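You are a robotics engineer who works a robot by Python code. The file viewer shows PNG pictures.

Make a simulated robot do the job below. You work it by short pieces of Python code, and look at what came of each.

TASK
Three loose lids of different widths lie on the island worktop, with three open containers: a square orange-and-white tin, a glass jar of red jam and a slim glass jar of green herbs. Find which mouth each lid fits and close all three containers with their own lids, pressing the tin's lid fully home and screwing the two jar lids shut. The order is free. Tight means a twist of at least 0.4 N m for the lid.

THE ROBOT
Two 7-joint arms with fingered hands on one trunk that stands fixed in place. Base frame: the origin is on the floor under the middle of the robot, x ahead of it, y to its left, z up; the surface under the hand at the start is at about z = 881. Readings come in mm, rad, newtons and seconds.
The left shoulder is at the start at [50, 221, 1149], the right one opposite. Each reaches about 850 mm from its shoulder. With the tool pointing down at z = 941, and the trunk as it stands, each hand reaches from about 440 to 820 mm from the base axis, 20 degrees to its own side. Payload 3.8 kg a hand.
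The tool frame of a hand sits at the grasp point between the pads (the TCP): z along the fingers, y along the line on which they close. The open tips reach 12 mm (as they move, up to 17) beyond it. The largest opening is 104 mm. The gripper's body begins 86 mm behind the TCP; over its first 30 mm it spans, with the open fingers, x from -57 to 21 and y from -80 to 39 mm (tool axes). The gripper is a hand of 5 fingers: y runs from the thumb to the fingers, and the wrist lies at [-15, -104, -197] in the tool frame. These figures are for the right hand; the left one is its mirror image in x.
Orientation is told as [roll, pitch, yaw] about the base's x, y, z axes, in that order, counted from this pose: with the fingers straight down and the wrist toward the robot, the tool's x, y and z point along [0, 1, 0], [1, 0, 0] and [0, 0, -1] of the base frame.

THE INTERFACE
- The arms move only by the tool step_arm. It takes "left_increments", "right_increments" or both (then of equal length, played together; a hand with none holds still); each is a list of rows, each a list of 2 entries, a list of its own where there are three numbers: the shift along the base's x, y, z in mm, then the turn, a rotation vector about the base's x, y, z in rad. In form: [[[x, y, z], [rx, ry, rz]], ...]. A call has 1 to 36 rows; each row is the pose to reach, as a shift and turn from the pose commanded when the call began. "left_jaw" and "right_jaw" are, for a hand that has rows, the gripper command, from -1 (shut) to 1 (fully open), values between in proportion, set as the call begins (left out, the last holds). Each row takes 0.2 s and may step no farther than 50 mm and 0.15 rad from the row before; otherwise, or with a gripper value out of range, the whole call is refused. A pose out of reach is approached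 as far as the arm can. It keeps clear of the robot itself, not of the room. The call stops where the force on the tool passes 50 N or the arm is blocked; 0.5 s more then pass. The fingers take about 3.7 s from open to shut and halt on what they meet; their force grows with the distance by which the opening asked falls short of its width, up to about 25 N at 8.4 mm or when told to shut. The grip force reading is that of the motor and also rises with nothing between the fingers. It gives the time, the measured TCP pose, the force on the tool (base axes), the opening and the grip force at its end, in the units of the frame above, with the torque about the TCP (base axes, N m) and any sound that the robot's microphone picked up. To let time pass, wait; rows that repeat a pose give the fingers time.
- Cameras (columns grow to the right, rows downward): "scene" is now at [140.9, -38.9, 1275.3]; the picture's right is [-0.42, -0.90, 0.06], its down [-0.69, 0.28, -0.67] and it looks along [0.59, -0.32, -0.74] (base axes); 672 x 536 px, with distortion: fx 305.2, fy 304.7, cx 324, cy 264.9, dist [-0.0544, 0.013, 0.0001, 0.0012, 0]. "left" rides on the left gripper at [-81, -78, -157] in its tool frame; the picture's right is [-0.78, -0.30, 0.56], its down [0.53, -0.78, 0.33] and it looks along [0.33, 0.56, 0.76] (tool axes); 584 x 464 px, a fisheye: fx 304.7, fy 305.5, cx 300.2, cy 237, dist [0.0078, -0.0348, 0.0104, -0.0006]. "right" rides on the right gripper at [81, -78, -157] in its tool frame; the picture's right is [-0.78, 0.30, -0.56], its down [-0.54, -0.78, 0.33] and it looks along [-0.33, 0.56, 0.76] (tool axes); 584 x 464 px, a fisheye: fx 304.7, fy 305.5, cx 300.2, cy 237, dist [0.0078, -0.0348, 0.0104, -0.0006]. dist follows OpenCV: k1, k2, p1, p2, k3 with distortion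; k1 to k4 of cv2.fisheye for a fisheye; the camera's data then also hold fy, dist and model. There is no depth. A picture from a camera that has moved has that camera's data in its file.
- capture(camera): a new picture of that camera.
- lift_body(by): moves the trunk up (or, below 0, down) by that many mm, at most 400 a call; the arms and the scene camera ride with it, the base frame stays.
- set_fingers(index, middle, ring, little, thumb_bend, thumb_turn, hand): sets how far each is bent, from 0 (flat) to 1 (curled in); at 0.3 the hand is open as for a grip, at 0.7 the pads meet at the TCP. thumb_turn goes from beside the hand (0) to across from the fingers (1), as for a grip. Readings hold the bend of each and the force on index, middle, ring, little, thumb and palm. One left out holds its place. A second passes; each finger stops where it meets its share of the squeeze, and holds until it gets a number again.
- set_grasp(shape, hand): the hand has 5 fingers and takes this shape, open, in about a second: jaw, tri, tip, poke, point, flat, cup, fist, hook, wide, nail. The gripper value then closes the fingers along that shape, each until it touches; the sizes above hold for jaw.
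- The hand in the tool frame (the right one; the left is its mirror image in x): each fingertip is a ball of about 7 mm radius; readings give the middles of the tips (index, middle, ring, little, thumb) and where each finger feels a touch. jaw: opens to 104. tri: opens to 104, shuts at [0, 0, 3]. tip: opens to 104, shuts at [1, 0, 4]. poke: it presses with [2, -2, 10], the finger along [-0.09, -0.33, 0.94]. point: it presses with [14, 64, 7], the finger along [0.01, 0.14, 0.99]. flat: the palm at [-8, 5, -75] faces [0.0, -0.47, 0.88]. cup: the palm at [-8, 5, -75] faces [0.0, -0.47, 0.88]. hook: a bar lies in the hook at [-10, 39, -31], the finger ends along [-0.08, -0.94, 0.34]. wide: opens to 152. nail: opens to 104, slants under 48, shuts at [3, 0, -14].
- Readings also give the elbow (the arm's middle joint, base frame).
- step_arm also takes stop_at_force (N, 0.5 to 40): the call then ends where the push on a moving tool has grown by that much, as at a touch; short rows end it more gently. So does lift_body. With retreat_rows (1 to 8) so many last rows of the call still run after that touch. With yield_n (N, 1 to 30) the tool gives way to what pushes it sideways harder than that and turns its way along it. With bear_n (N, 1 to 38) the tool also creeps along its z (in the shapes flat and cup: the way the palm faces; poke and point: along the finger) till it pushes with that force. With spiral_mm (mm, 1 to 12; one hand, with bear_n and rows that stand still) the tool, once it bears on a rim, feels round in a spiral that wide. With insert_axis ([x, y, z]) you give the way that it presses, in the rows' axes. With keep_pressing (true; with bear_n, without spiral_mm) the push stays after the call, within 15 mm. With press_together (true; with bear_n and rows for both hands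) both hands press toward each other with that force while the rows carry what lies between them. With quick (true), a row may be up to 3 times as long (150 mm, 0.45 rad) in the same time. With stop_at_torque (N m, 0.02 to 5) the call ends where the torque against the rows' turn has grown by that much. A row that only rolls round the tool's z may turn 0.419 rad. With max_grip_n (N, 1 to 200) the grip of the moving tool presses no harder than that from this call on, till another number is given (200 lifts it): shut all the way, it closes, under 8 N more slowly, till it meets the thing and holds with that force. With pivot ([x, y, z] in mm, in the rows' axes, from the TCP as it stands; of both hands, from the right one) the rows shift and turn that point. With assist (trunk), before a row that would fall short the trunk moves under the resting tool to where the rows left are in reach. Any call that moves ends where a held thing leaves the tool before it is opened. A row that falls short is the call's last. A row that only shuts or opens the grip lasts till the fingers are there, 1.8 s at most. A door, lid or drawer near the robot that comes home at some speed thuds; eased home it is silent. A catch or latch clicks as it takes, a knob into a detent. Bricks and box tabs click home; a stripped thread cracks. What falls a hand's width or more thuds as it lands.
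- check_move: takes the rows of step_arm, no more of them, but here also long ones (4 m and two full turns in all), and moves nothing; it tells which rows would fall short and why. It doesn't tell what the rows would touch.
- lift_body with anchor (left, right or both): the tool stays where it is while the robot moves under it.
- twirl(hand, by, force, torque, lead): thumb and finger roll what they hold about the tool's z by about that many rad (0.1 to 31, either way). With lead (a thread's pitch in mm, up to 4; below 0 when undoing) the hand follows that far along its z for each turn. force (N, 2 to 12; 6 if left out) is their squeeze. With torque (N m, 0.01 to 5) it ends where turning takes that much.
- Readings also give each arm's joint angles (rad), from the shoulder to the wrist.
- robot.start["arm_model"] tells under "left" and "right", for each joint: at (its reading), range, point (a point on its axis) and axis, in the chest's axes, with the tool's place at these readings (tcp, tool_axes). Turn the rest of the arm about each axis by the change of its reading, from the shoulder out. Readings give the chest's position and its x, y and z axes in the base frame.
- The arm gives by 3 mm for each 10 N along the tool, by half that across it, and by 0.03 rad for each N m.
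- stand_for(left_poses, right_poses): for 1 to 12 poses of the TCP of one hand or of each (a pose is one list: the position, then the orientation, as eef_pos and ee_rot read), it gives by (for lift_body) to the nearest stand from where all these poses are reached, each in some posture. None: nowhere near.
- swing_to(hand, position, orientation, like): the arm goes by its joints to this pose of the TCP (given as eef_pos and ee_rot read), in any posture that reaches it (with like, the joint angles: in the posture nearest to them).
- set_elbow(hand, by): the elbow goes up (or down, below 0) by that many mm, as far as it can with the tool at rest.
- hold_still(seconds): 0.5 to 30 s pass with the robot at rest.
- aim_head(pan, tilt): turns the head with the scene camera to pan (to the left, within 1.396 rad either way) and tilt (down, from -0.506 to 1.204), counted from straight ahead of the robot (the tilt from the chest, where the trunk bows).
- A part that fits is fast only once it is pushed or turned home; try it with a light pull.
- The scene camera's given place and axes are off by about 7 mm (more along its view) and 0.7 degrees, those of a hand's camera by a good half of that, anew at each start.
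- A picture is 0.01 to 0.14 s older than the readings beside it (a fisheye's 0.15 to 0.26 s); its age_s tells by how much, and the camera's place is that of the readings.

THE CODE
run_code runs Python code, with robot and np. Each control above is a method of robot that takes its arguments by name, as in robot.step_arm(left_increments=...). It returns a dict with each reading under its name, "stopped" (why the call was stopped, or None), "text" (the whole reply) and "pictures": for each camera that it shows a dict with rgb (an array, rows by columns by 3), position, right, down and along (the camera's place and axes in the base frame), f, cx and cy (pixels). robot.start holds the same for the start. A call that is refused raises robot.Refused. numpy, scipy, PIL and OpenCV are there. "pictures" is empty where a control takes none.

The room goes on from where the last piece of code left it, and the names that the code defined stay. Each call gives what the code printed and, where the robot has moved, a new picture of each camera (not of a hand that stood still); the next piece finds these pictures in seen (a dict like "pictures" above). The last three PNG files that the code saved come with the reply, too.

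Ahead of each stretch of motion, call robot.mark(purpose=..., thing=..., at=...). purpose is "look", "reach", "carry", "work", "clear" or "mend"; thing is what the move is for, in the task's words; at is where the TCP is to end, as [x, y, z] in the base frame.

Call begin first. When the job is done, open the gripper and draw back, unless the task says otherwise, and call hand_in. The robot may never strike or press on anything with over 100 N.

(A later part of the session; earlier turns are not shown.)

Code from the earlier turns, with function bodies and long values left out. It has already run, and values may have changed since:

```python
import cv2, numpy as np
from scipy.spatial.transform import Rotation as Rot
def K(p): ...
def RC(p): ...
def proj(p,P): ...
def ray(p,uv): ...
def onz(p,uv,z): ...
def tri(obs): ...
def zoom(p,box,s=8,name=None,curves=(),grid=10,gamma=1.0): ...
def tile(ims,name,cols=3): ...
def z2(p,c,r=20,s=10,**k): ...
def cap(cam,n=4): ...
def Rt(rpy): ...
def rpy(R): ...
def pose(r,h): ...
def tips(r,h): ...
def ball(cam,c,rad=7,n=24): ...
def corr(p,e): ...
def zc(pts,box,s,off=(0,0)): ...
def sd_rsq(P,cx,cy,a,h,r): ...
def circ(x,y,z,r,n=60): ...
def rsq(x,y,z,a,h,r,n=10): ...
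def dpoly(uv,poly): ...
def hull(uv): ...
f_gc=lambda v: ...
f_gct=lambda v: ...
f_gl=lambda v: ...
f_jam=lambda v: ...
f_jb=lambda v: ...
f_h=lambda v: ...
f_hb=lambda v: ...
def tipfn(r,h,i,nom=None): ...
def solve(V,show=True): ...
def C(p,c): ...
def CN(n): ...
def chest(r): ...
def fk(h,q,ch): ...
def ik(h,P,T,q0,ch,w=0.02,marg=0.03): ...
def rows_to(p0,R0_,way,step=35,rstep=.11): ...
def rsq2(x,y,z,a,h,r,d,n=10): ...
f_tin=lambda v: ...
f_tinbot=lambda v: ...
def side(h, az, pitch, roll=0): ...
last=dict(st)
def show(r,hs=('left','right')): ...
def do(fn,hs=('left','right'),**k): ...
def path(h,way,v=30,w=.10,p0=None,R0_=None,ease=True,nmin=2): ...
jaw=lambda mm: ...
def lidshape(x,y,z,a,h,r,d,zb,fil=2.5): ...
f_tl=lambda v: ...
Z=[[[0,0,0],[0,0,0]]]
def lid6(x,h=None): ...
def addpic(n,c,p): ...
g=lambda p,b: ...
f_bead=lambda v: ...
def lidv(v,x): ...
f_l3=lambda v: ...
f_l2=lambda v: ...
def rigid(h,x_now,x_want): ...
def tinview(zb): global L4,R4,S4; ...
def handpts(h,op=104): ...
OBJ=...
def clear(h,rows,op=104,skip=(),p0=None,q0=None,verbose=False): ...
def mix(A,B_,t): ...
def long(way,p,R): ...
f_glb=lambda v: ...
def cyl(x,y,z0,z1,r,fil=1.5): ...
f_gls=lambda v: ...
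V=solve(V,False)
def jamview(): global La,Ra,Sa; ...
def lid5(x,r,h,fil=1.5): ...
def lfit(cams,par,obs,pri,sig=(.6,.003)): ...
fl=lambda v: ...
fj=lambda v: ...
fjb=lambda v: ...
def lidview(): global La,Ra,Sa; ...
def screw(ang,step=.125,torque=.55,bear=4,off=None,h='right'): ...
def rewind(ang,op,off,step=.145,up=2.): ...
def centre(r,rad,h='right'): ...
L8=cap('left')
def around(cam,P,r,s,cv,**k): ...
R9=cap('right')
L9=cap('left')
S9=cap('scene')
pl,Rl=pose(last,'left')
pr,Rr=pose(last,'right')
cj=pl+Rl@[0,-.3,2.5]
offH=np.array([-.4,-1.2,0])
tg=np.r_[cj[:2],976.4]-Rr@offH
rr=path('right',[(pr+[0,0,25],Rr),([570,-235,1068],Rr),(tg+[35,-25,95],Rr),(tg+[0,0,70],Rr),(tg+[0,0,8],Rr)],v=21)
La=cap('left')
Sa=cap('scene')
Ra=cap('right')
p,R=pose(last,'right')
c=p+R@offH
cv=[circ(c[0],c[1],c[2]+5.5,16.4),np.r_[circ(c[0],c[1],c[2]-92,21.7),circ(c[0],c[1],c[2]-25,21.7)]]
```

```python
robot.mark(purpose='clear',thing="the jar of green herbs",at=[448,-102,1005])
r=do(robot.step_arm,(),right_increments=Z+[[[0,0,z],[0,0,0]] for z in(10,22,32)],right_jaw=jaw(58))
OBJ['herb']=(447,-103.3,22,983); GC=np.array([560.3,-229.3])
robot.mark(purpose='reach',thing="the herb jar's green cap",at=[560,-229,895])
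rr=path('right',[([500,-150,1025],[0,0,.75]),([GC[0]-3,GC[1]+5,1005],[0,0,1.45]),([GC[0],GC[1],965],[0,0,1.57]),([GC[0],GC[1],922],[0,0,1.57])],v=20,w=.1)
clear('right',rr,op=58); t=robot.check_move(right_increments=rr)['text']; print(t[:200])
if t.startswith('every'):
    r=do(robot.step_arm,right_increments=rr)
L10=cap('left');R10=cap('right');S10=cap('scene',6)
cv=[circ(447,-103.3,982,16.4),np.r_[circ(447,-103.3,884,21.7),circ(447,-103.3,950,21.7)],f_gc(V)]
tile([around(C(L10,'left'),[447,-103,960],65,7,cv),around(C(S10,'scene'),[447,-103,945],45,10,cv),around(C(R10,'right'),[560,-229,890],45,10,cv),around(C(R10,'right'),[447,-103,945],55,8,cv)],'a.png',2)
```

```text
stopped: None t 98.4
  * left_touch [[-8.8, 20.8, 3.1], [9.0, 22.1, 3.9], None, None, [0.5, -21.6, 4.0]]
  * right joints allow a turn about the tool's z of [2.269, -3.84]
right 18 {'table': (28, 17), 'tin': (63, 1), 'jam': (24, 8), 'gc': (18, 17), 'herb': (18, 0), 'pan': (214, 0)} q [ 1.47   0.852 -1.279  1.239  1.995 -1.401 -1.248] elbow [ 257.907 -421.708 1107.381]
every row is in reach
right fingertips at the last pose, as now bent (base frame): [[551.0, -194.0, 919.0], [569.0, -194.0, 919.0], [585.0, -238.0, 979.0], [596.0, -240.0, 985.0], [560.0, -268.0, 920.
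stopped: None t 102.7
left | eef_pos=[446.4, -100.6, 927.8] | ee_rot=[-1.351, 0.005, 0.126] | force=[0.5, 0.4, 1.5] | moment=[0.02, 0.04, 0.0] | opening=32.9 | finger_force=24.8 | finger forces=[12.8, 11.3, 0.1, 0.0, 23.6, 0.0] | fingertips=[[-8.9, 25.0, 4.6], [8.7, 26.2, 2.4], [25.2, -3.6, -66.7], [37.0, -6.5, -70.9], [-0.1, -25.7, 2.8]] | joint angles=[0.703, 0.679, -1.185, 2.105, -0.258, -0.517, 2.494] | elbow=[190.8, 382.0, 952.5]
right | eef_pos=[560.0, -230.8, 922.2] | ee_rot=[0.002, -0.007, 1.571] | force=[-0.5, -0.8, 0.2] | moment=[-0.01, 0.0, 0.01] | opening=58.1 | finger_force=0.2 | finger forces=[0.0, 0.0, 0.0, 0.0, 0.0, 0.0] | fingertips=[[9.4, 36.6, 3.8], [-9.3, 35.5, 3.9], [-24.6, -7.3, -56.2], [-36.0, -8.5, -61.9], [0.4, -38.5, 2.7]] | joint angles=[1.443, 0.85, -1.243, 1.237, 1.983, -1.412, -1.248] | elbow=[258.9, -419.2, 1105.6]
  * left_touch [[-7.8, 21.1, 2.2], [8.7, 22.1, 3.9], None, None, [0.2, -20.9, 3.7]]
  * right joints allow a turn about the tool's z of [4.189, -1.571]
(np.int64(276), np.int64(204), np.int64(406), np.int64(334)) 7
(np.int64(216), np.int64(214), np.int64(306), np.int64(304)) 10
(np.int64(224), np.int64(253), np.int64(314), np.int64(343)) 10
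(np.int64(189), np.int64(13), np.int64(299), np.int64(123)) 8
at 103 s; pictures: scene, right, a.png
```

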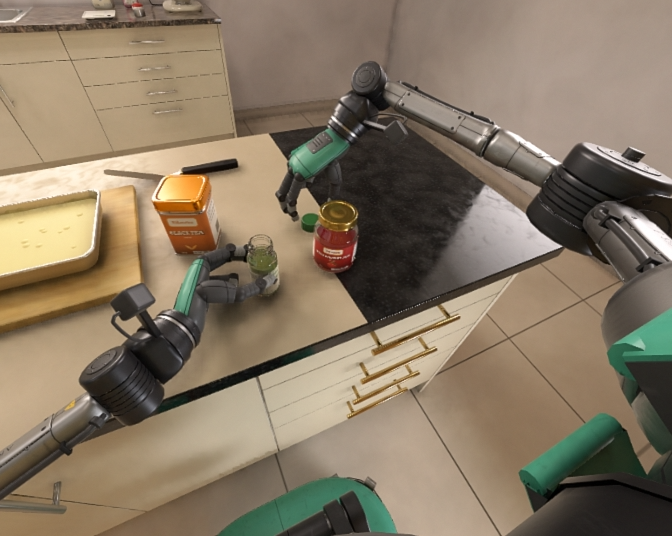

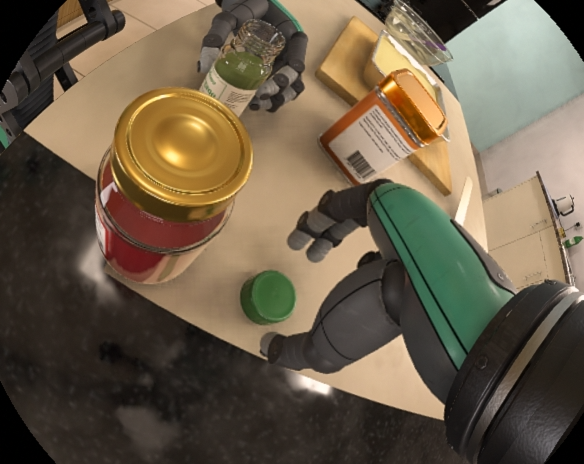

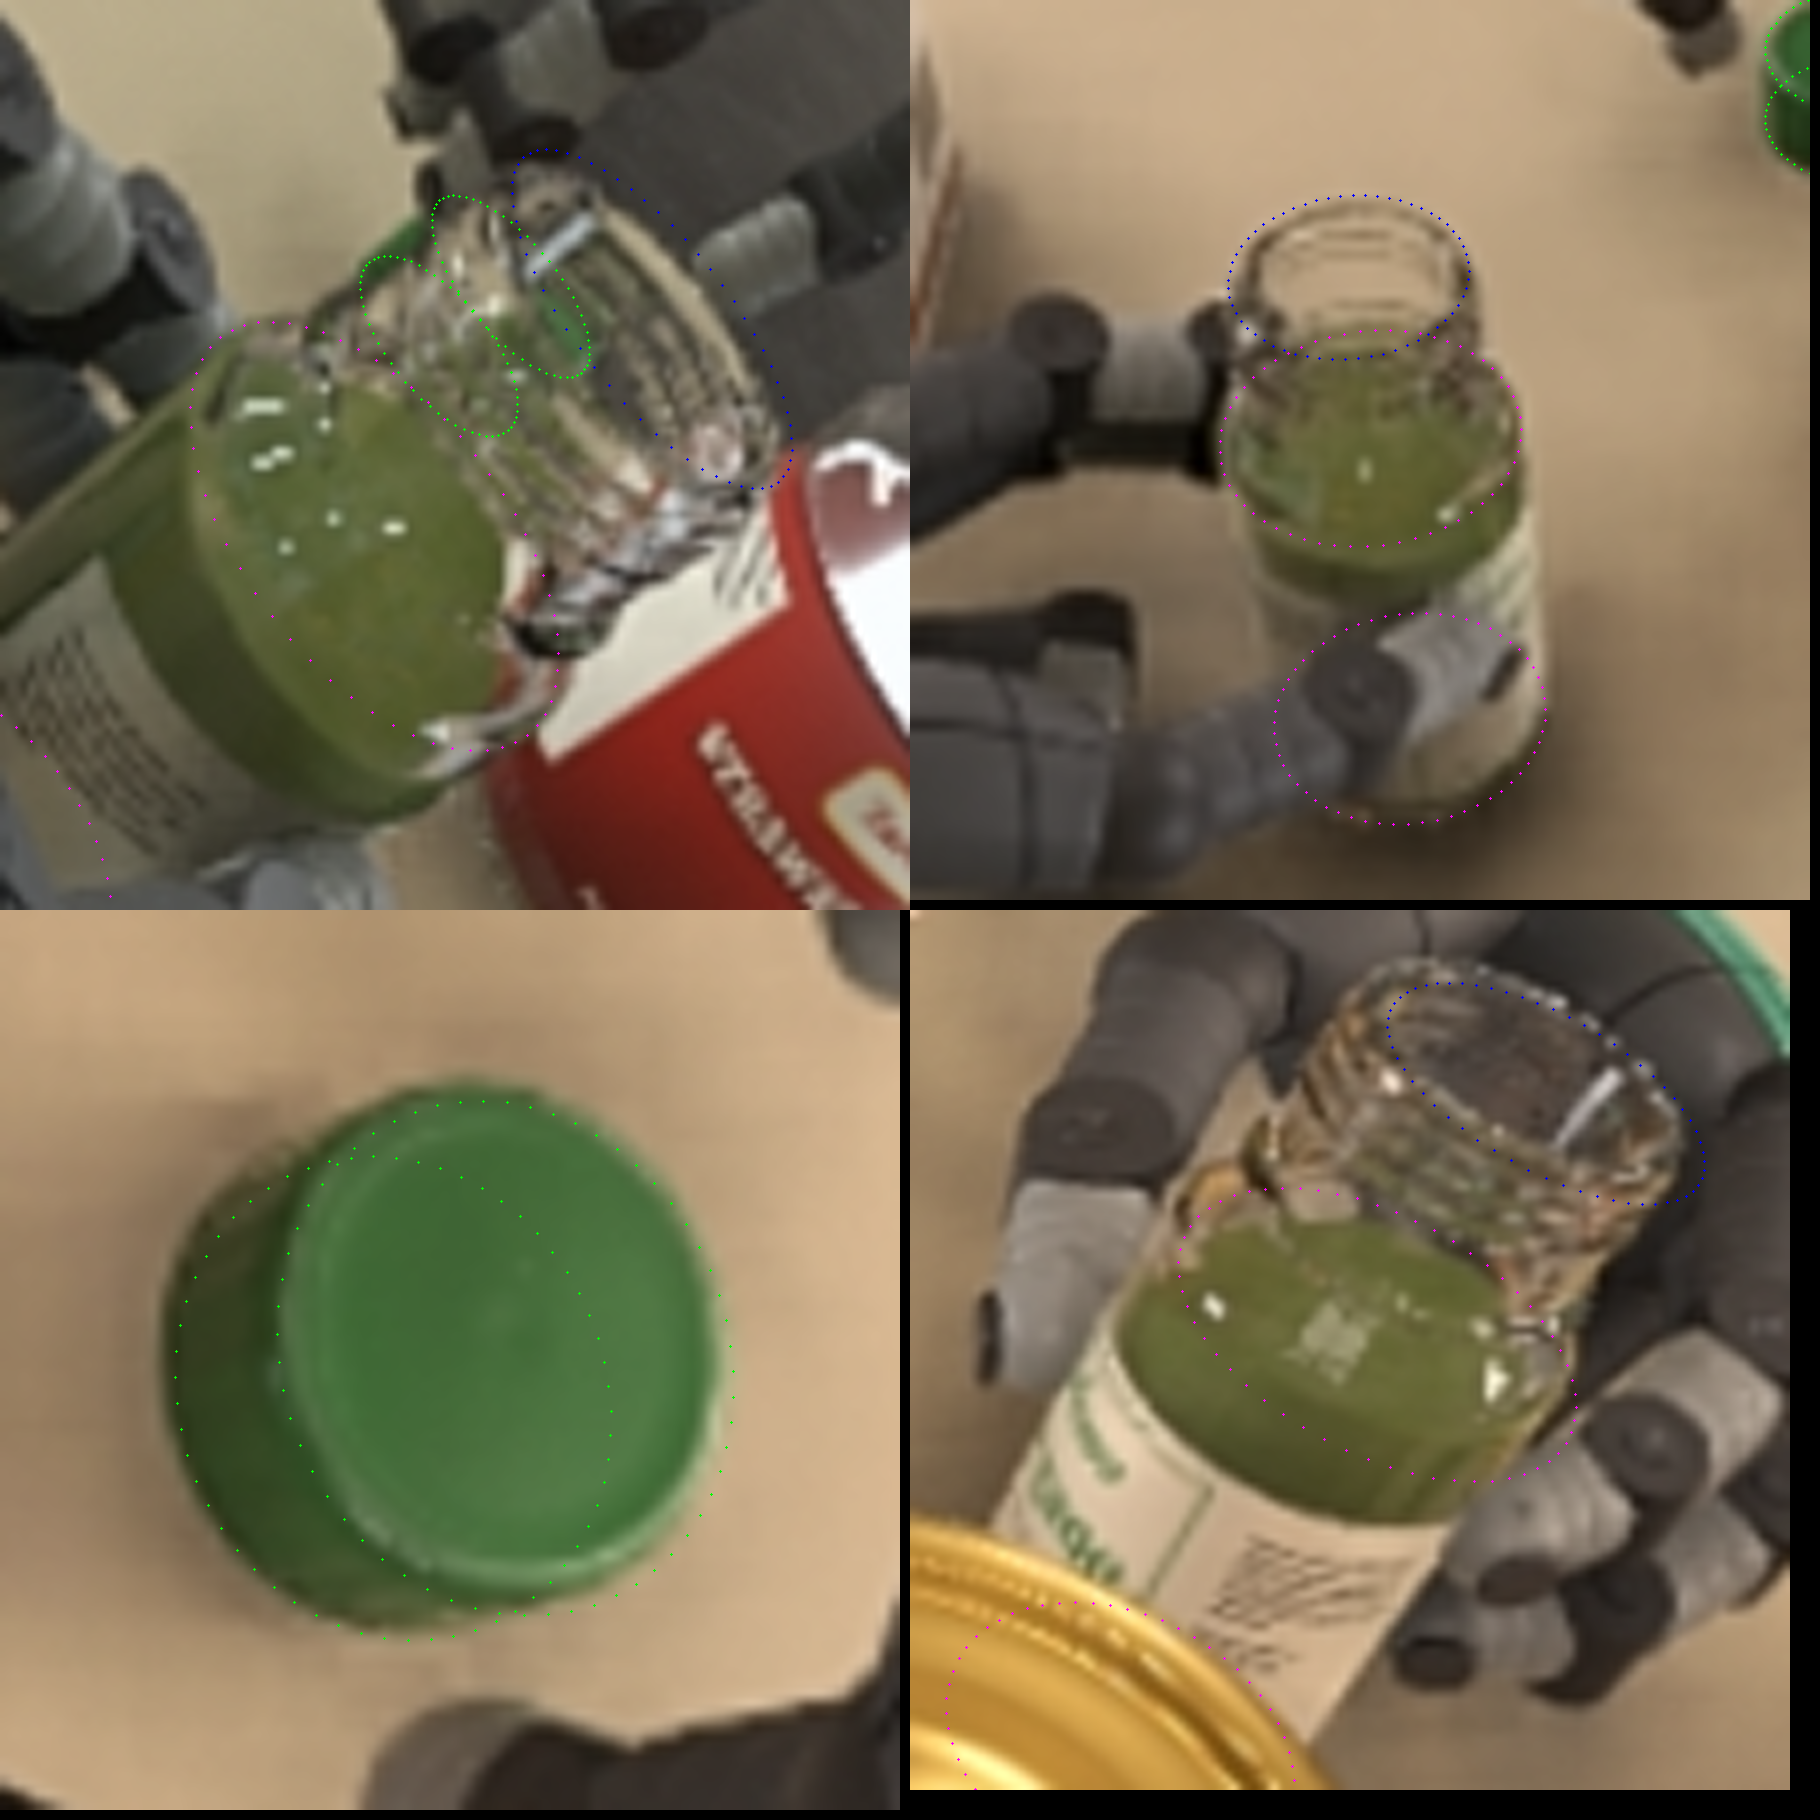

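```python
def tf(P,x): return P@Rot.from_rotvec([x[3],x[4],0]).as_matrix().T+x[:3]
fr=lambda v: tf(circ(0,0,0,v['hr'][0]),v['hj'])
fb=lambda v: tf(np.r_[circ(0,0,-97,v['hr'][1]),circ(0,0,-32,v['hr'][1])],v['hj'])
fg=lambda v: cyl(v['g'][0],v['g'][1],881,v['g'][2],v['g'][3],1.)
bL=(276,204);bS=(216,214)
obsH=[('L',fr,zc([(518,195),(535,172),(575,172),(620,200),(690,275),(750,360),(780,430),(772,472)],bL,7),.7),
('L',fb,zc([(0,548),(100,458),(190,375),(380,820),(450,785)],bL,7),.7),
('S',fr,zc([(1243,290),(1265,240),(1310,212),(1365,203),(1420,212),(1460,240),(1474,280)],bS,10,(910,0)),.6),
('S',fb,zc([(1222,450),(1245,560),(1265,650),(1524,440),(1535,560),(1543,700),(1510,775),(1420,815),(1350,805)],bS,10,(910,0)),.7),
('R',fr,zc([(1365,990),(1390,963),(1440,960),(1520,983),(1600,1030),(1660,1085),(1684,1140),(1670,1175)],(189,13),8,(910,910)),.7),
('R',fb,zc([(995,1525),(1070,1385),(1150,1235),(1312,1740),(1400,1612),(1490,1480),(1560,1385)],(189,13),8,(910,910)),.7),
('R',fg,zc([(162,1350),(190,1230),(270,1152),(380,1100),(480,1079),(590,1115),(680,1215),(720,1350),(695,1490),(620,1580),(500,1618),(390,1630),(270,1580),(190,1470)],(224,253),10,(0,910)),.5)]
vh=lfit({'L':C(L10,'left'),'S':C(S10,'scene'),'R':C(R10,'right')},{'hj':[447,-103.3,982,0,0],'hr':[16.2,21.7],'g':V['gc']},obsH,[lambda v:(v['g']-V['gc'])/[1,1,.8,.3],lambda v:(v['hj'][2]-981.7)/1.,lambda v:v['hj'][3:]/.03])
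GC=vh['g'][:2]
r=do(robot.step_arm,('right',),right_increments=path('right',[([GC[0],GC[1]+.3,895.5],[0,-.003,1.57])],v=7),right_jaw=jaw(52),stop_at_force=4)
if not r['stopped'] and abs(r['right_eef_pos'][0]-GC[0])<1.8:
    r=do(robot.step_arm,('right',),right_increments=Z*2,right_jaw=-1,max_grip_n=200)
```

```text
hj [ 445.991 -104.492  981.524    0.007    0.001] +- [0.826 0.958 0.626 0.009 0.007]
hr [15.952 21.291] +- [0.24  0.175]
g [ 560.164 -229.233  898.334   19.138] +- [0.661 0.778 0.628 0.183]
dL [ 0.517  0.109 -0.455 -0.001  0.003 -0.   ] +- [0.648 0.505 0.682 0.003 0.003 0.003]
dS [ 0.067 -0.005 -0.126 -0.001  0.001 -0.   ] +- [0.57  0.563 0.602 0.002 0.002 0.003]
dR [ 0.094  0.306  1.127 -0.006  0.002 -0.   ] +- [0.511 0.613 0.941 0.004 0.003 0.003]
[0.7, 0.8, 0.4, 0.6, 0.9, 0.9, 0.5, 0.8, 0.2, 0.2, 0.6, 0.2, 1.2]
stopped: None t 104.1
right | eef_pos=[559.8, -228.7, 896.3] | ee_rot=[-0.001, 0.003, 1.572] | force=[-0.6, -0.6, -0.7] | moment=[0.03, -0.01, -0.05] | opening=50.4 | finger_force=0.1 | finger forces=[0.0, 0.0, 0.0, 0.0, 0.0, 0.1] | fingertips=[[9.0, 33.0, 4.0], [-8.9, 32.9, 3.9], [-25.4, -7.6, -55.9], [-37.2, -8.0, -62.0], [-0.5, -34.3, 2.8]] | joint angles=[1.435, 0.85, -1.3, 1.237, 1.991, -1.356, -1.278] | elbow=[258.0, -422.8, 1100.5]
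  * left_touch [[-8.6, 20.8, 3.1], [8.8, 22.0, 4.0], None, None, [0.9, -21.5, 4.1]]
  * right joints allow a turn about the tool's z of [4.014, -1.571]
stopped: None t 105.8
right | eef_pos=[559.9, -228.9, 896.4] | ee_rot=[-0.003, 0.003, 1.572] | force=[1.0, 0.3, -0.4] | moment=[-0.03, 0.04, -0.01] | opening=28.6 | finger_force=17.3 | finger forces=[8.4, 8.5, 0.1, 0.0, 16.6, 0.0] | fingertips=[[9.4, 22.2, 4.4], [-9.2, 22.6, 3.5], [-25.3, -6.7, -61.6], [-36.2, -7.8, -67.7], [-0.4, -24.3, 2.6]] | joint angles=[1.435, 0.85, -1.3, 1.237, 1.991, -1.356, -1.278] | elbow=[258.0, -422.8, 1100.5]
  * left_mean force [0.23, -0.25, 0.45]
  * left_touch [[-7.6, 20.4, 2.9], [9.3, 21.7, 4.1], None, None, [-0.5, -20.7, 4.0]]
  * right_mean force [-0.14, -0.01, 0.19]
  * right_touch [[7.5, 18.1, 4.1], [-7.8, 17.8, 3.8], None, None, [-1.3, -18.5, 3.2]]
  * right joints allow a turn about the tool's z of [4.014, -1.571]
at 106 s; pictures: scene, right
```

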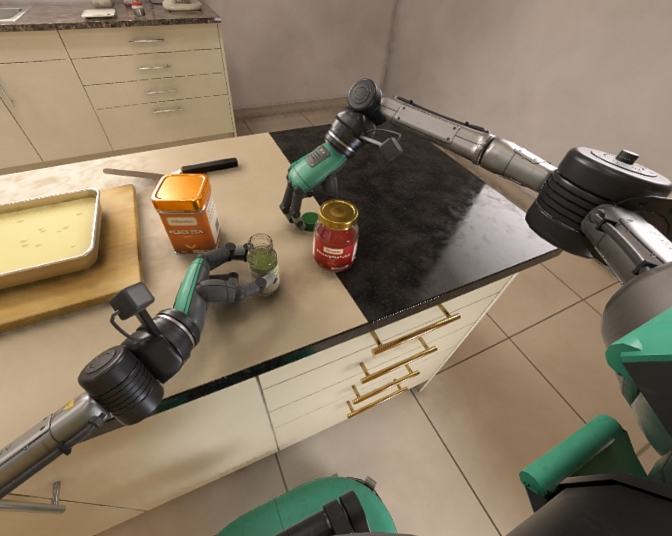

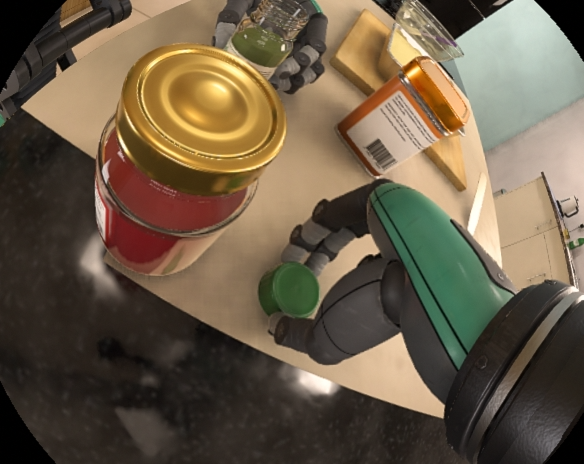

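```python
offC=np.array([0,.4,15.4]); HJ=np.array([446.4,-104.2]); pr,Rr=pose(last,'right'); y0=last['right_ee_rot'][2]
for ys in(2.6,3.1):
    way=[([560,-229,990],1.57),([500,-150,1025],2.3),([446,-104,1010],ys)]+[([446,-104,985],y) for y in np.arange(ys,-1.95,-.25)]
    print(ys,robot.check_move(right_increments=[[(np.array(a)-pr).tolist(),[0,0,y-y0]] for a,y in way])['text'][:300])
rr=path('right',[(a,[0,0,y]) for a,y in way],v=40,w=.3,ease=False); clear('right',rr,op=38,verbose=True,skip=('gc',))
```

```text
2.6 every row is in reach
right fingertips at the last pose, as now bent (base frame): [[448.0, -127.0, 981.0], [430.0, -122.0, 981.0], [425.0, -89.0, 1046.0], [415.0, -84.0, 1052.0], [454.0, -81.0, 982.0]]
3.1 every row is in reach
right fingertips at the last pose, as now bent (base frame): [[448.0, -127.0, 981.0], [430.0, -122.0, 981.0], [425.0, -89.0, 1046.0], [415.0, -84.0, 1052.0], [454.0, -81.0, 982.0]]
0 [ 559.979 -228.979  943.548] 0.0 [ 1.507  0.857 -1.28   1.25   2.004 -1.425 -1.224] [ 258.681 -422.81  1117.162]
1 [ 559.999 -228.999  979.513] 0.0 [ 1.566  0.853 -1.264  1.245  2.015 -1.483 -1.184] [ 261.161 -421.976 1129.898]
2 [ 555.4   -222.393 1000.628] 0.0 [ 1.609  0.794 -1.255  1.179  2.04  -1.605 -1.285] [ 273.311 -409.096 1138.14 ]
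3 [ 531.743 -189.475 1016.688] 0.0 [ 1.635  0.722 -1.252  1.2    2.074 -1.732 -1.401] [ 286.515 -392.463 1143.313]
4 [ 504.058 -154.374 1024.772] 0.0 [ 1.647  0.652 -1.254  1.253  2.102 -1.831 -1.501] [ 298.062 -375.325 1145.228]
5 [ 480.389 -131.869 1023.778] 0.0 [ 1.649  0.581 -1.266  1.285  2.11  -1.936 -1.645] [ 308.448 -357.155 1144.76 ]
6 [ 456.49  -112.171 1018.773] 0.0 [ 1.72   0.531 -1.398  1.339  2.172 -1.977 -1.828] [ 315.25  -343.266 1159.545]
7 [ 446.    -104.    1009.438] 0.0 [ 1.866  0.472 -1.642  1.353  2.255 -1.971 -2.099] [ 319.225 -326.927 1192.319]
8 [ 446. -104.  985.] 0.0 [ 1.83   0.505 -1.659  1.378  2.25  -1.885 -2.032] [ 316.887 -336.039 1181.609]
9 [ 446. -104.  985.] 0.0 [ 1.83   0.592 -1.656  1.436  2.298 -1.743 -1.809] [ 305.867 -359.147 1180.239]
10 [ 446. -104.  985.] 0.0 [ 1.837  0.692 -1.66   1.525  2.316 -1.578 -1.584] [ 290.769 -384.137 1180.017]
11 [ 446. -104.  985.] 0.0 [ 1.855  0.795 -1.675  1.637  2.3   -1.399 -1.349] [ 272.233 -408.495 1181.182]
12 [ 446. -104.  985.] 0.0 [ 1.887  0.895 -1.705  1.763  2.244 -1.216 -1.088] [ 251.761 -430.015 1184.078]
13 [ 446. -104.  985.] 0.001 [ 1.941  0.981 -1.756  1.893  2.133 -1.043 -0.78 ] [ 231.653 -447.003 1189.132]
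14 [ 446. -104.  985.] 0.0 [ 2.019  1.042 -1.83   2.019  1.952 -0.905 -0.399] [ 214.985 -458.195 1196.676]
15 [ 446. -104.  985.] 0.0 [ 2.106  1.069 -1.91   2.132  1.699 -0.838  0.063] [ 204.72  -463.097 1206.206]
16 [ 446. -104.  985.] 0.0 [ 2.171  1.056 -1.964  2.222  1.432 -0.875  0.557] [ 203.72  -461.309 1216.04 ]
17 [ 446. -104.  985.] 0.0 [ 2.201  1.003 -1.978  2.279  1.24  -1.008  1.003] [ 212.897 -452.116 1226.175]
18 [ 446. -104.  985.] 0.0 [ 2.212  0.911 -1.973  2.296  1.158 -1.188  1.377] [ 229.913 -434.677 1237.923]
19 [ 446. -104.  985.] 0.001 [ 2.212  0.797 -1.96   2.271  1.169 -1.376  1.694] [ 250.184 -410.224 1249.393]
20 [ 446. -104.  985.] 0.001 [ 2.199  0.679 -1.941  2.206  1.242 -1.547  1.97 ] [ 269.547 -382.517 1257.075]
21 [ 446. -104.  985.] 0.0 [ 2.176  0.573 -1.923  2.111  1.349 -1.693  2.216] [ 285.871 -355.482 1259.643]
22 [ 446. -104.  985.] 0.0 [ 2.146  0.485 -1.907  1.994  1.47  -1.813  2.444] [ 298.721 -331.929 1257.499]
23 [ 446. -104.  985.] 0.0 [ 2.112  0.417 -1.894  1.867  1.597 -1.907  2.661] [ 308.461 -313.098 1252.053]
24 [ 446. -104.  985.] 0.0 [ 2.08   0.367 -1.887  1.737  1.727 -1.975  2.875] [ 315.465 -299.223 1245.306]
25 [ 446. -104.  985.] 0.0 [ 2.336  0.19  -2.23   1.614  2.124 -1.76   2.969] [ 295.135 -252.745 1307.588]
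right 26 {'table': (50, 0), 'tin': (56, 15), 'jam': (36, 21), 'herb': (-6, 8), 'pan': (187, 13)} q [ 2.336  0.19  -2.23   1.614  2.124 -1.76   2.969] elbow [ 295.135 -252.745 1307.588]
at 106 s; pictures: scene
```

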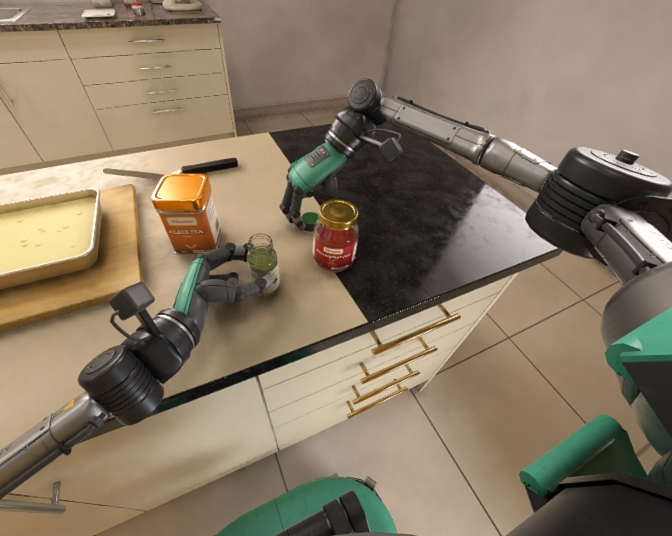

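```python
T=Rt([0,0,2.8]); tgt=np.r_[HJ,987.5]-T@offC
robot.mark(purpose='carry',thing="the herb jar's green cap",at=[446,-104,988])
rr=path('right',[(pr+[0,0,70],Rr),([515,-160,1022],[0,0,2.2]),(tgt+[15,-10,12],[0,0,2.72]),(tgt,T)],v=18,w=.09)
clear('right',rr,op=38,skip=('gc',)); t=robot.check_move(right_increments=rr)['text']; print(t[:100])
if t.startswith('every'): r=do(robot.step_arm,right_increments=rr)
def capview():
    global La,Ra,Sa,cc
    La=cap('left');Ra=cap('right');Sa=cap('scene',6)
    p,R=pose(last,'right'); cc=p+R@offC; print('cap bottom',cc)
    cv=[fr(vh),circ(*vh['hj'][:2],cc[2],18.9),circ(*vh['hj'][:2],cc[2]+17,18.7),fb(vh)]
    tile([zoom(corr(C(La,'left'),vh['dL']),(295,190,425,320),7,curves=cv,grid=0),zoom(C(Sa,'scene'),(222,208,302,288),11,curves=cv,grid=0),zoom(C(Ra,'right'),(205,235,335,355),7,curves=cv,grid=0)],'a.png',2)
capview()
```

```text
right 18 {'table': (18, 0), 'tin': (66, 10), 'jam': (39, 0), 'herb': (9, 17), 'pan': (208, 17)} q [ 1.616  0.536 -1.295  1.401  2.102 -1.971 -1.756] elbow [ 313.908 -345.321 1134.971]
every row is in reach
right fingertips at the last pose, as now bent (base frame): [[423.0, -105.0, 
stopped: None t 109.9
left | eef_pos=[446.3, -100.5, 927.8] | ee_rot=[-1.351, 0.005, 0.128] | force=[-0.2, -0.8, -1.2] | moment=[0.01, -0.01, 0.05] | opening=33.0 | finger_force=25.0 | finger forces=[12.7, 11.3, 0.0, 0.0, 23.5, 0.1] | fingertips=[[-8.9, 25.0, 4.6], [8.7, 26.2, 2.4], [25.2, -3.6, -66.7], [37.0, -6.5, -70.9], [-0.1, -25.7, 2.8]] | joint angles=[0.707, 0.681, -1.185, 2.11, -0.253, -0.522, 2.492] | elbow=[188.7, 385.4, 947.4]
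right | eef_pos=[447.9, -104.5, 1000.8] | ee_rot=[0.004, -0.001, 2.799] | force=[-0.3, -0.8, 0.0] | moment=[-0.01, -0.01, -0.01] | opening=28.9 | finger_force=17.8 | finger forces=[8.1, 8.5, 0.0, 0.0, 16.1, 0.1] | fingertips=[[9.4, 22.2, 4.4], [-9.0, 21.6, 3.8], [-25.0, -5.4, -64.7], [-37.5, -4.7, -70.8], [-0.4, -24.3, 2.6]] | joint angles=[1.698, 0.546, -1.412, 1.395, 2.171, -1.922, -1.787] | elbow=[315.6, -348.9, 1151.8]
  * left_touch [[-8.0, 21.6, 3.1], [8.6, 22.2, 4.6], None, None, [-0.3, -21.3, 4.1]]
  * right_touch [[7.7, 16.5, 3.9], [-9.0, 18.3, 3.7], None, None, [-0.8, -19.3, 3.3]]
  * right joints allow a turn about the tool's z of [5.061, -1.222]
cap bottom [ 447.488 -104.418  985.401]
at 110 s; pictures: scene, right, a.png
```

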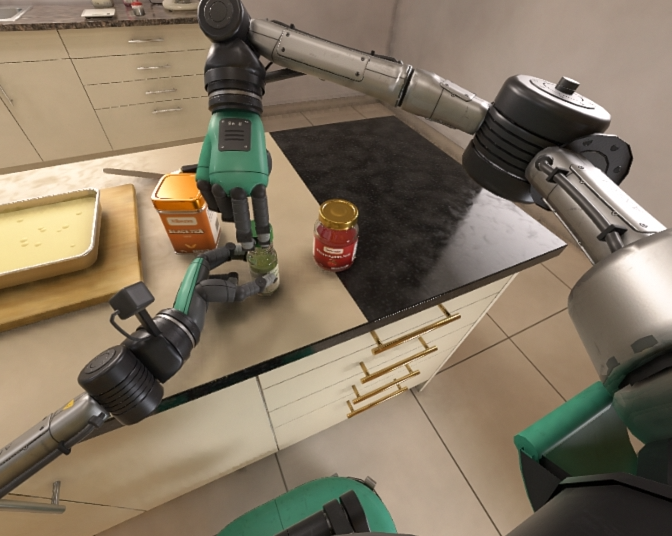

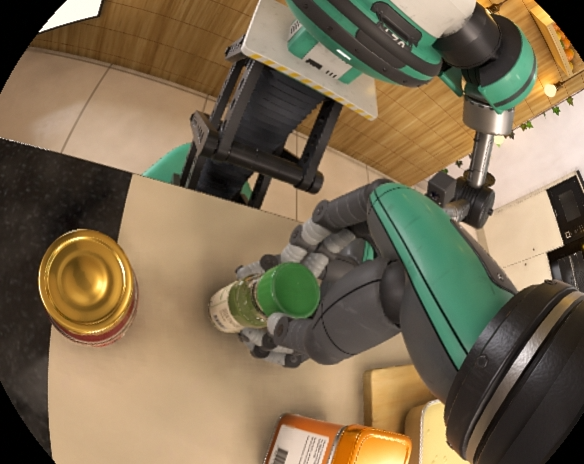

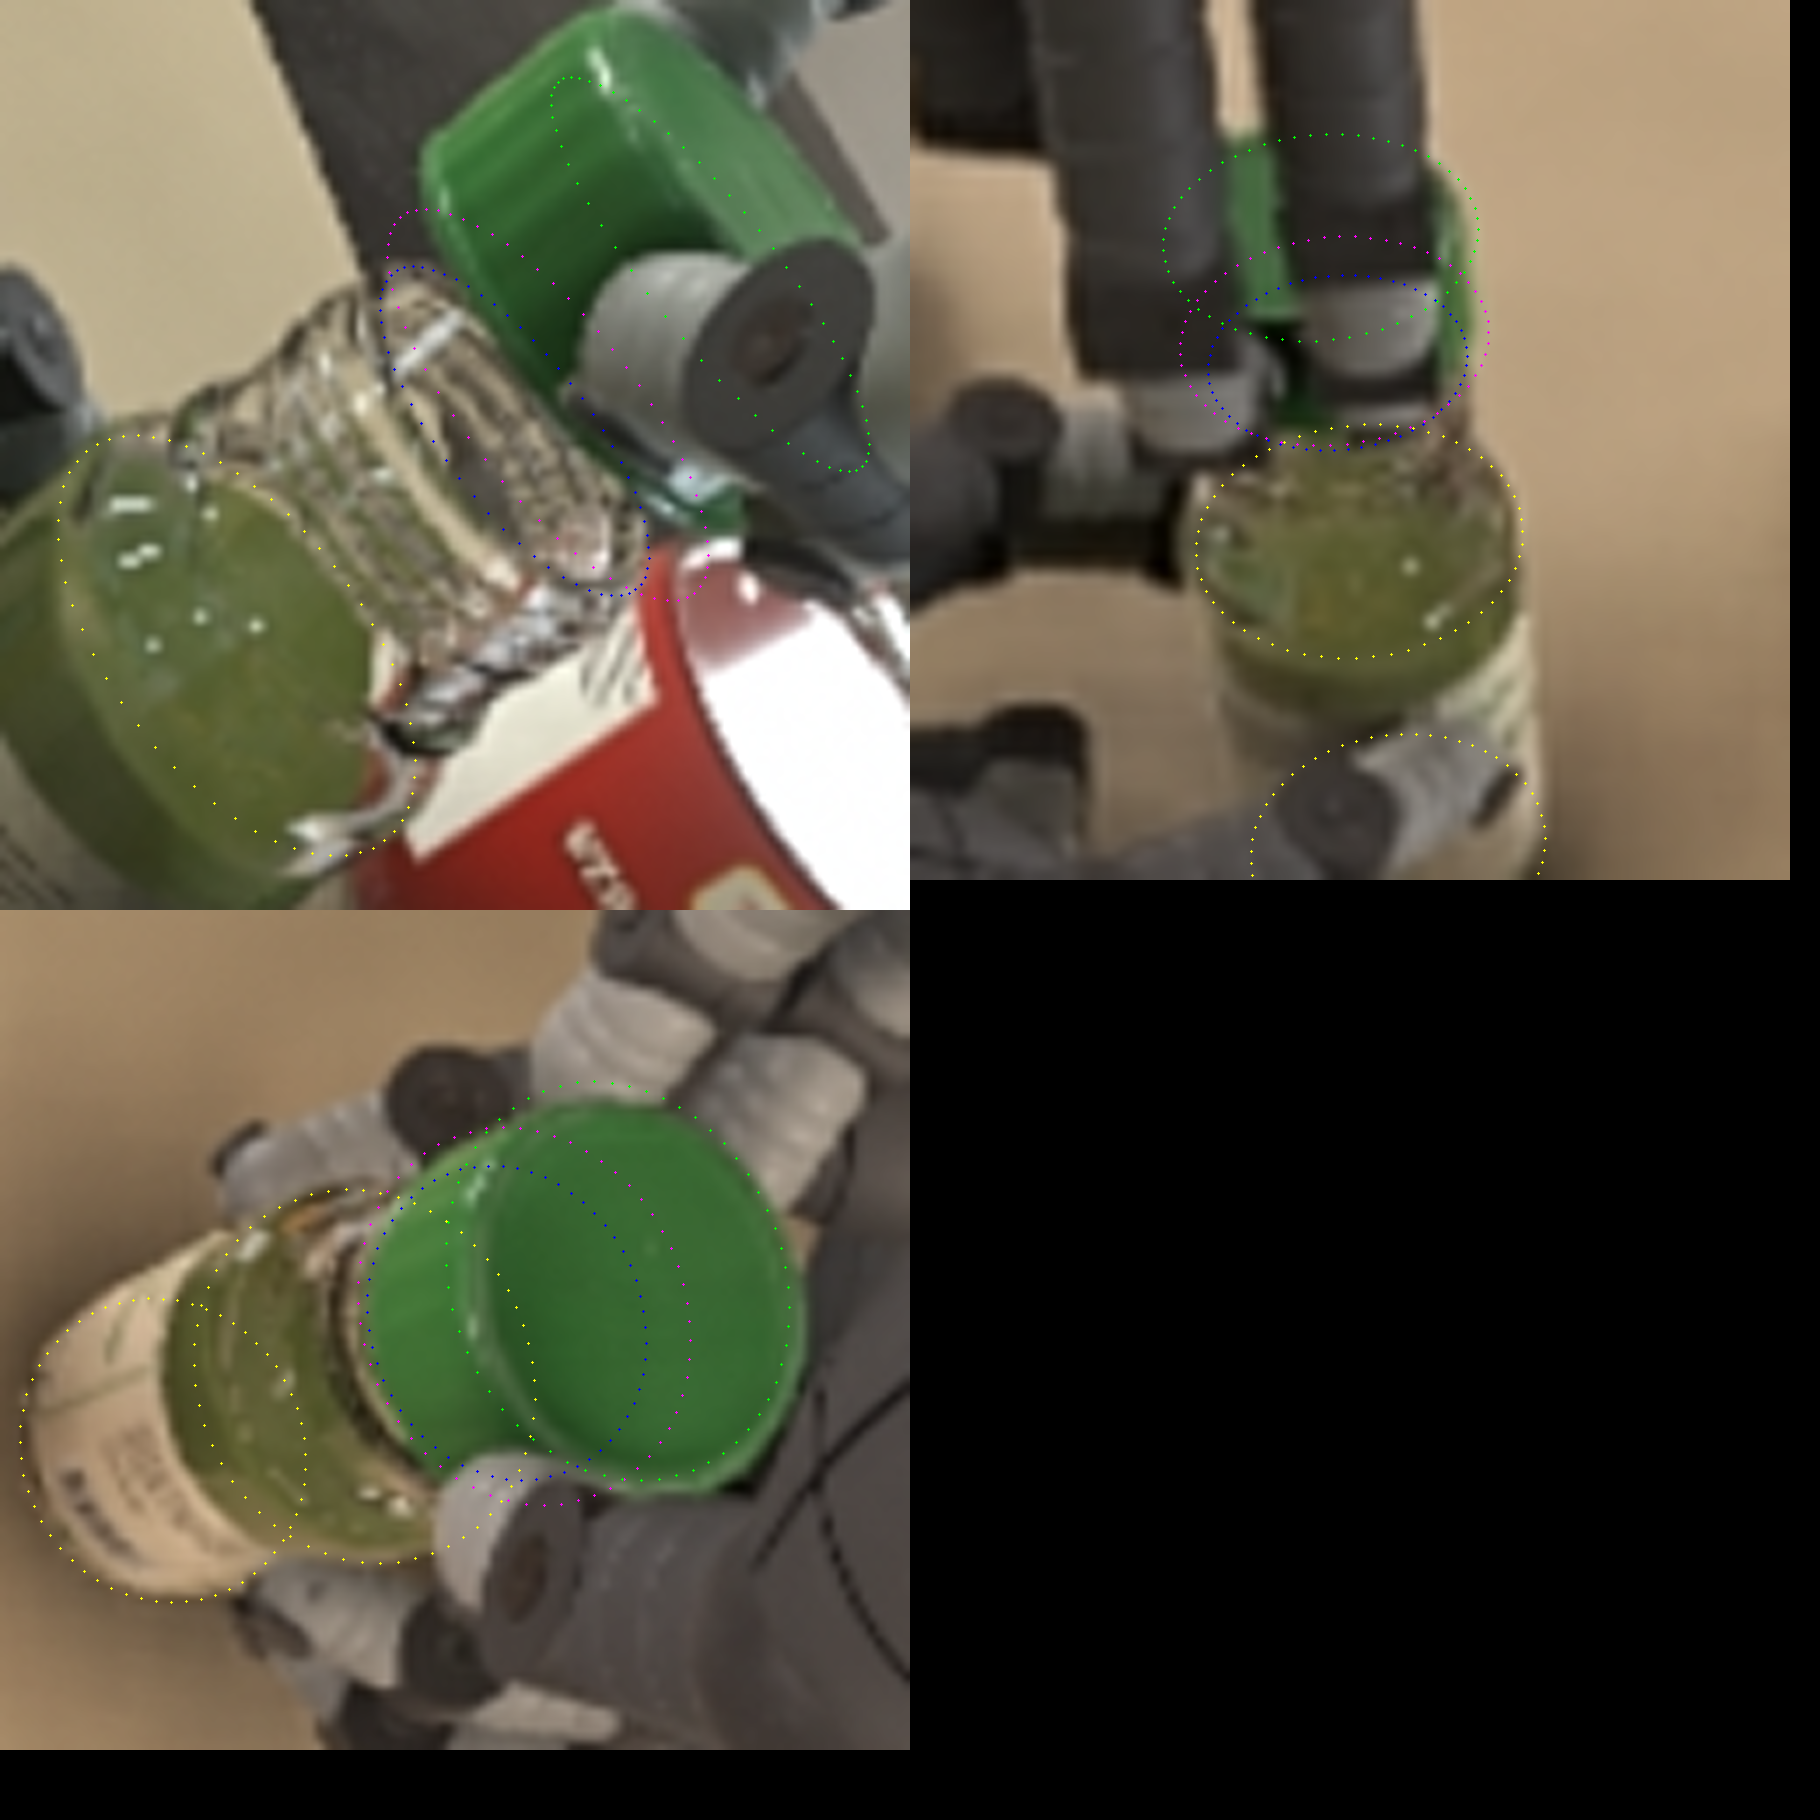

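```python
fc=lambda v: lid5(v['cap'],v['g'][3],v['g'][2]-881,1.)
b1=(295,190);b2=(222,208);b3=(205,235)
obsC=obsH+[('La',fc,zc([(421,180),(428,142),(465,112),(530,60),(580,18),(615,9),(660,32),(720,92),(790,175),(835,235),(440,230),(480,300),(530,375),(590,450),(660,515),(720,540)],b1,7),.6),
('La',fr,zc([(518,195),(535,172),(575,172),(620,200),(690,275),(750,360),(780,430),(772,472)],bL,7),.7),
('La',fb,zc([(0,548),(100,458),(190,375),(380,820),(450,785)],bL,7),.7),
('Sa',fc,zc([(1228,140),(1255,130),(1435,170),(1462,205),(1472,280),(1475,340),(1450,385),(1290,428)],b2,11,(910,0)),.6),
('Sa',fb,zc([(1180,540),(1210,670),(1228,750),(1520,530),(1533,650),(1542,800)],b2,11,(910,0)),.6),
('Ra',fc,zc([(364,1330),(378,1245),(430,1175),(520,1122),(600,1101),(680,1118),(760,1190),(805,1310),(790,1420),(740,1480),(660,1496),(385,1415),(430,1470)],b3,7,(0,910)),.5),
('Ra',fb,zc([(215,1232),(130,1283),(60,1335),(26,1420),(50,1520),(110,1580),(180,1598),(260,1582),(370,1565),(330,1187)],b3,7,(0,910)),.7)]
cams={'L':C(L10,'left'),'S':C(S10,'scene'),'R':C(R10,'right'),'La':C(La,'left'),'Sa':C(Sa,'scene'),'Ra':C(Ra,'right')}
vc=lfit(cams,{'hj':vh['hj'],'hr':vh['hr'],'g':vh['g'],'cap':np.r_[cc+[0,0,4],0,0]},obsC,[lambda v:(v['g']-V['gc'])/[1,1,.8,.3],lambda v:(v['hj'][2]-981.7)/1.,lambda v:v['hj'][3:]/.02,lambda v:v['cap'][3:]/.05],sig=(1.5,.005))
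```

```text
hj [ 446.503 -104.859  980.914    0.013    0.008] +- [0.873 0.981 0.687 0.007 0.006]
hr [15.749 21.325] +- [0.199 0.136]
g [ 559.95  -228.974  898.454   19.031] +- [0.776 0.872 0.424 0.133]
cap [ 449.576 -104.555  989.457    0.042   -0.003] +- [0.896 0.991 0.718 0.015 0.016]
dL [ 0.323  0.418 -0.976 -0.001  0.001  0.001] +- [1.014 0.95  1.324 0.004 0.004 0.005]
dS [ 0.284 -0.101 -0.718 -0.002  0.001 -0.   ] +- [1.299 1.286 1.508 0.003 0.003 0.005]
dR [ 0.059  0.393  2.579 -0.006  0.001 -0.001] +- [0.943 1.155 1.108 0.005 0.004 0.004]
dLa [ 0.52   0.497  0.453 -0.     0.001  0.   ] +- [0.995 0.931 1.192 0.004 0.004 0.004]
dSa [ 0.467 -1.418 -0.208  0.005 -0.     0.004] +- [1.297 1.603 1.463 0.004 0.003 0.006]
dRa [ 1.321 -0.089 -1.122 -0.002 -0.003  0.001] +- [1.159 1.076 1.252 0.004 0.004 0.005]
[0.5, 0.7, 0.3, 0.6, 1.0, 0.8, 0.6, 0.9, 0.6, 0.9, 0.7, 1.5, 1.3, 0.7, 0.6, 0.8, 0.5, 0.6, 0.3, 0.3, 0.9, 0.3, 0.7, 0.6]
at 110 s; pictures: none, as the robot has not moved
```

```python
vh=dict(vc); vh['dL']=vc['dLa']
P,T=rigid('right',np.r_[vc['cap'],0],np.r_[vc['hj'][:2]+[.4,0],983.3,.016,.004,0]); print(P,rpy(T))
r=do(robot.step_arm,('right',),right_increments=path('right',[(P,T)],v=2.5,ease=False),stop_at_force=3)
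def capview(zb=None):
    global La,Ra,Sa,cc
    La=cap('left');Ra=cap('right');Sa=cap('scene',6)
    p,R=pose(last,'right'); cc=p+R@offC; print('cap bottom',cc); zb=cc[2]+4 if zb is None else zb
    cv=[fr(vh),circ(*vh['hj'][:2],zb,19),circ(*vh['hj'][:2],zb+17,18.7),fb(vh)]
    Lc=dict(corr(cams['La'],vc['dLa'])); Lc['rgb']=La['rgb']
    tile([zoom(Lc,(295,190,425,320),7,curves=cv,grid=0),zoom(corr(C(Sa,'scene'),vc['dSa']),(222,208,302,288),11,curves=cv,grid=0),zoom(corr(C(Ra,'right'),vc['dRa']),(205,235,335,355),7,curves=cv,grid=0)],'a.png',2)
capview()
```

```text
[ 445.307 -104.506  994.649] [0.031 0.001 2.799]
stopped: None t 111.0
right | eef_pos=[443.6, -103.5, 996.2] | ee_rot=[0.028, 0.002, 2.797] | force=[0.4, -0.7, -0.1] | moment=[0.0, 0.0, -0.01] | opening=28.9 | finger_force=17.8 | finger forces=[8.1, 8.6, 0.1, 0.0, 16.2, 0.0] | fingertips=[[9.4, 22.2, 4.4], [-9.0, 21.6, 3.8], [-25.0, -5.4, -64.7], [-37.5, -4.7, -70.8], [-0.4, -24.3, 2.6]] | joint angles=[1.721, 0.545, -1.464, 1.405, 2.187, -1.901, -1.785] | elbow=[313.7, -348.9, 1156.4]
  * left_touch [[-7.6, 20.9, 2.8], [8.3, 21.8, 3.5], None, None, [0.1, -21.2, 3.6]]
  * right_touch [[7.5, 16.9, 4.3], [-7.3, 18.3, 3.9], None, None, [-1.0, -20.1, 3.7]]
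  * right joints allow a turn about the tool's z of [5.061, -1.222]
cap bottom [ 443.107 -103.781  980.805]
at 111 s; pictures: scene, right, a.png
```

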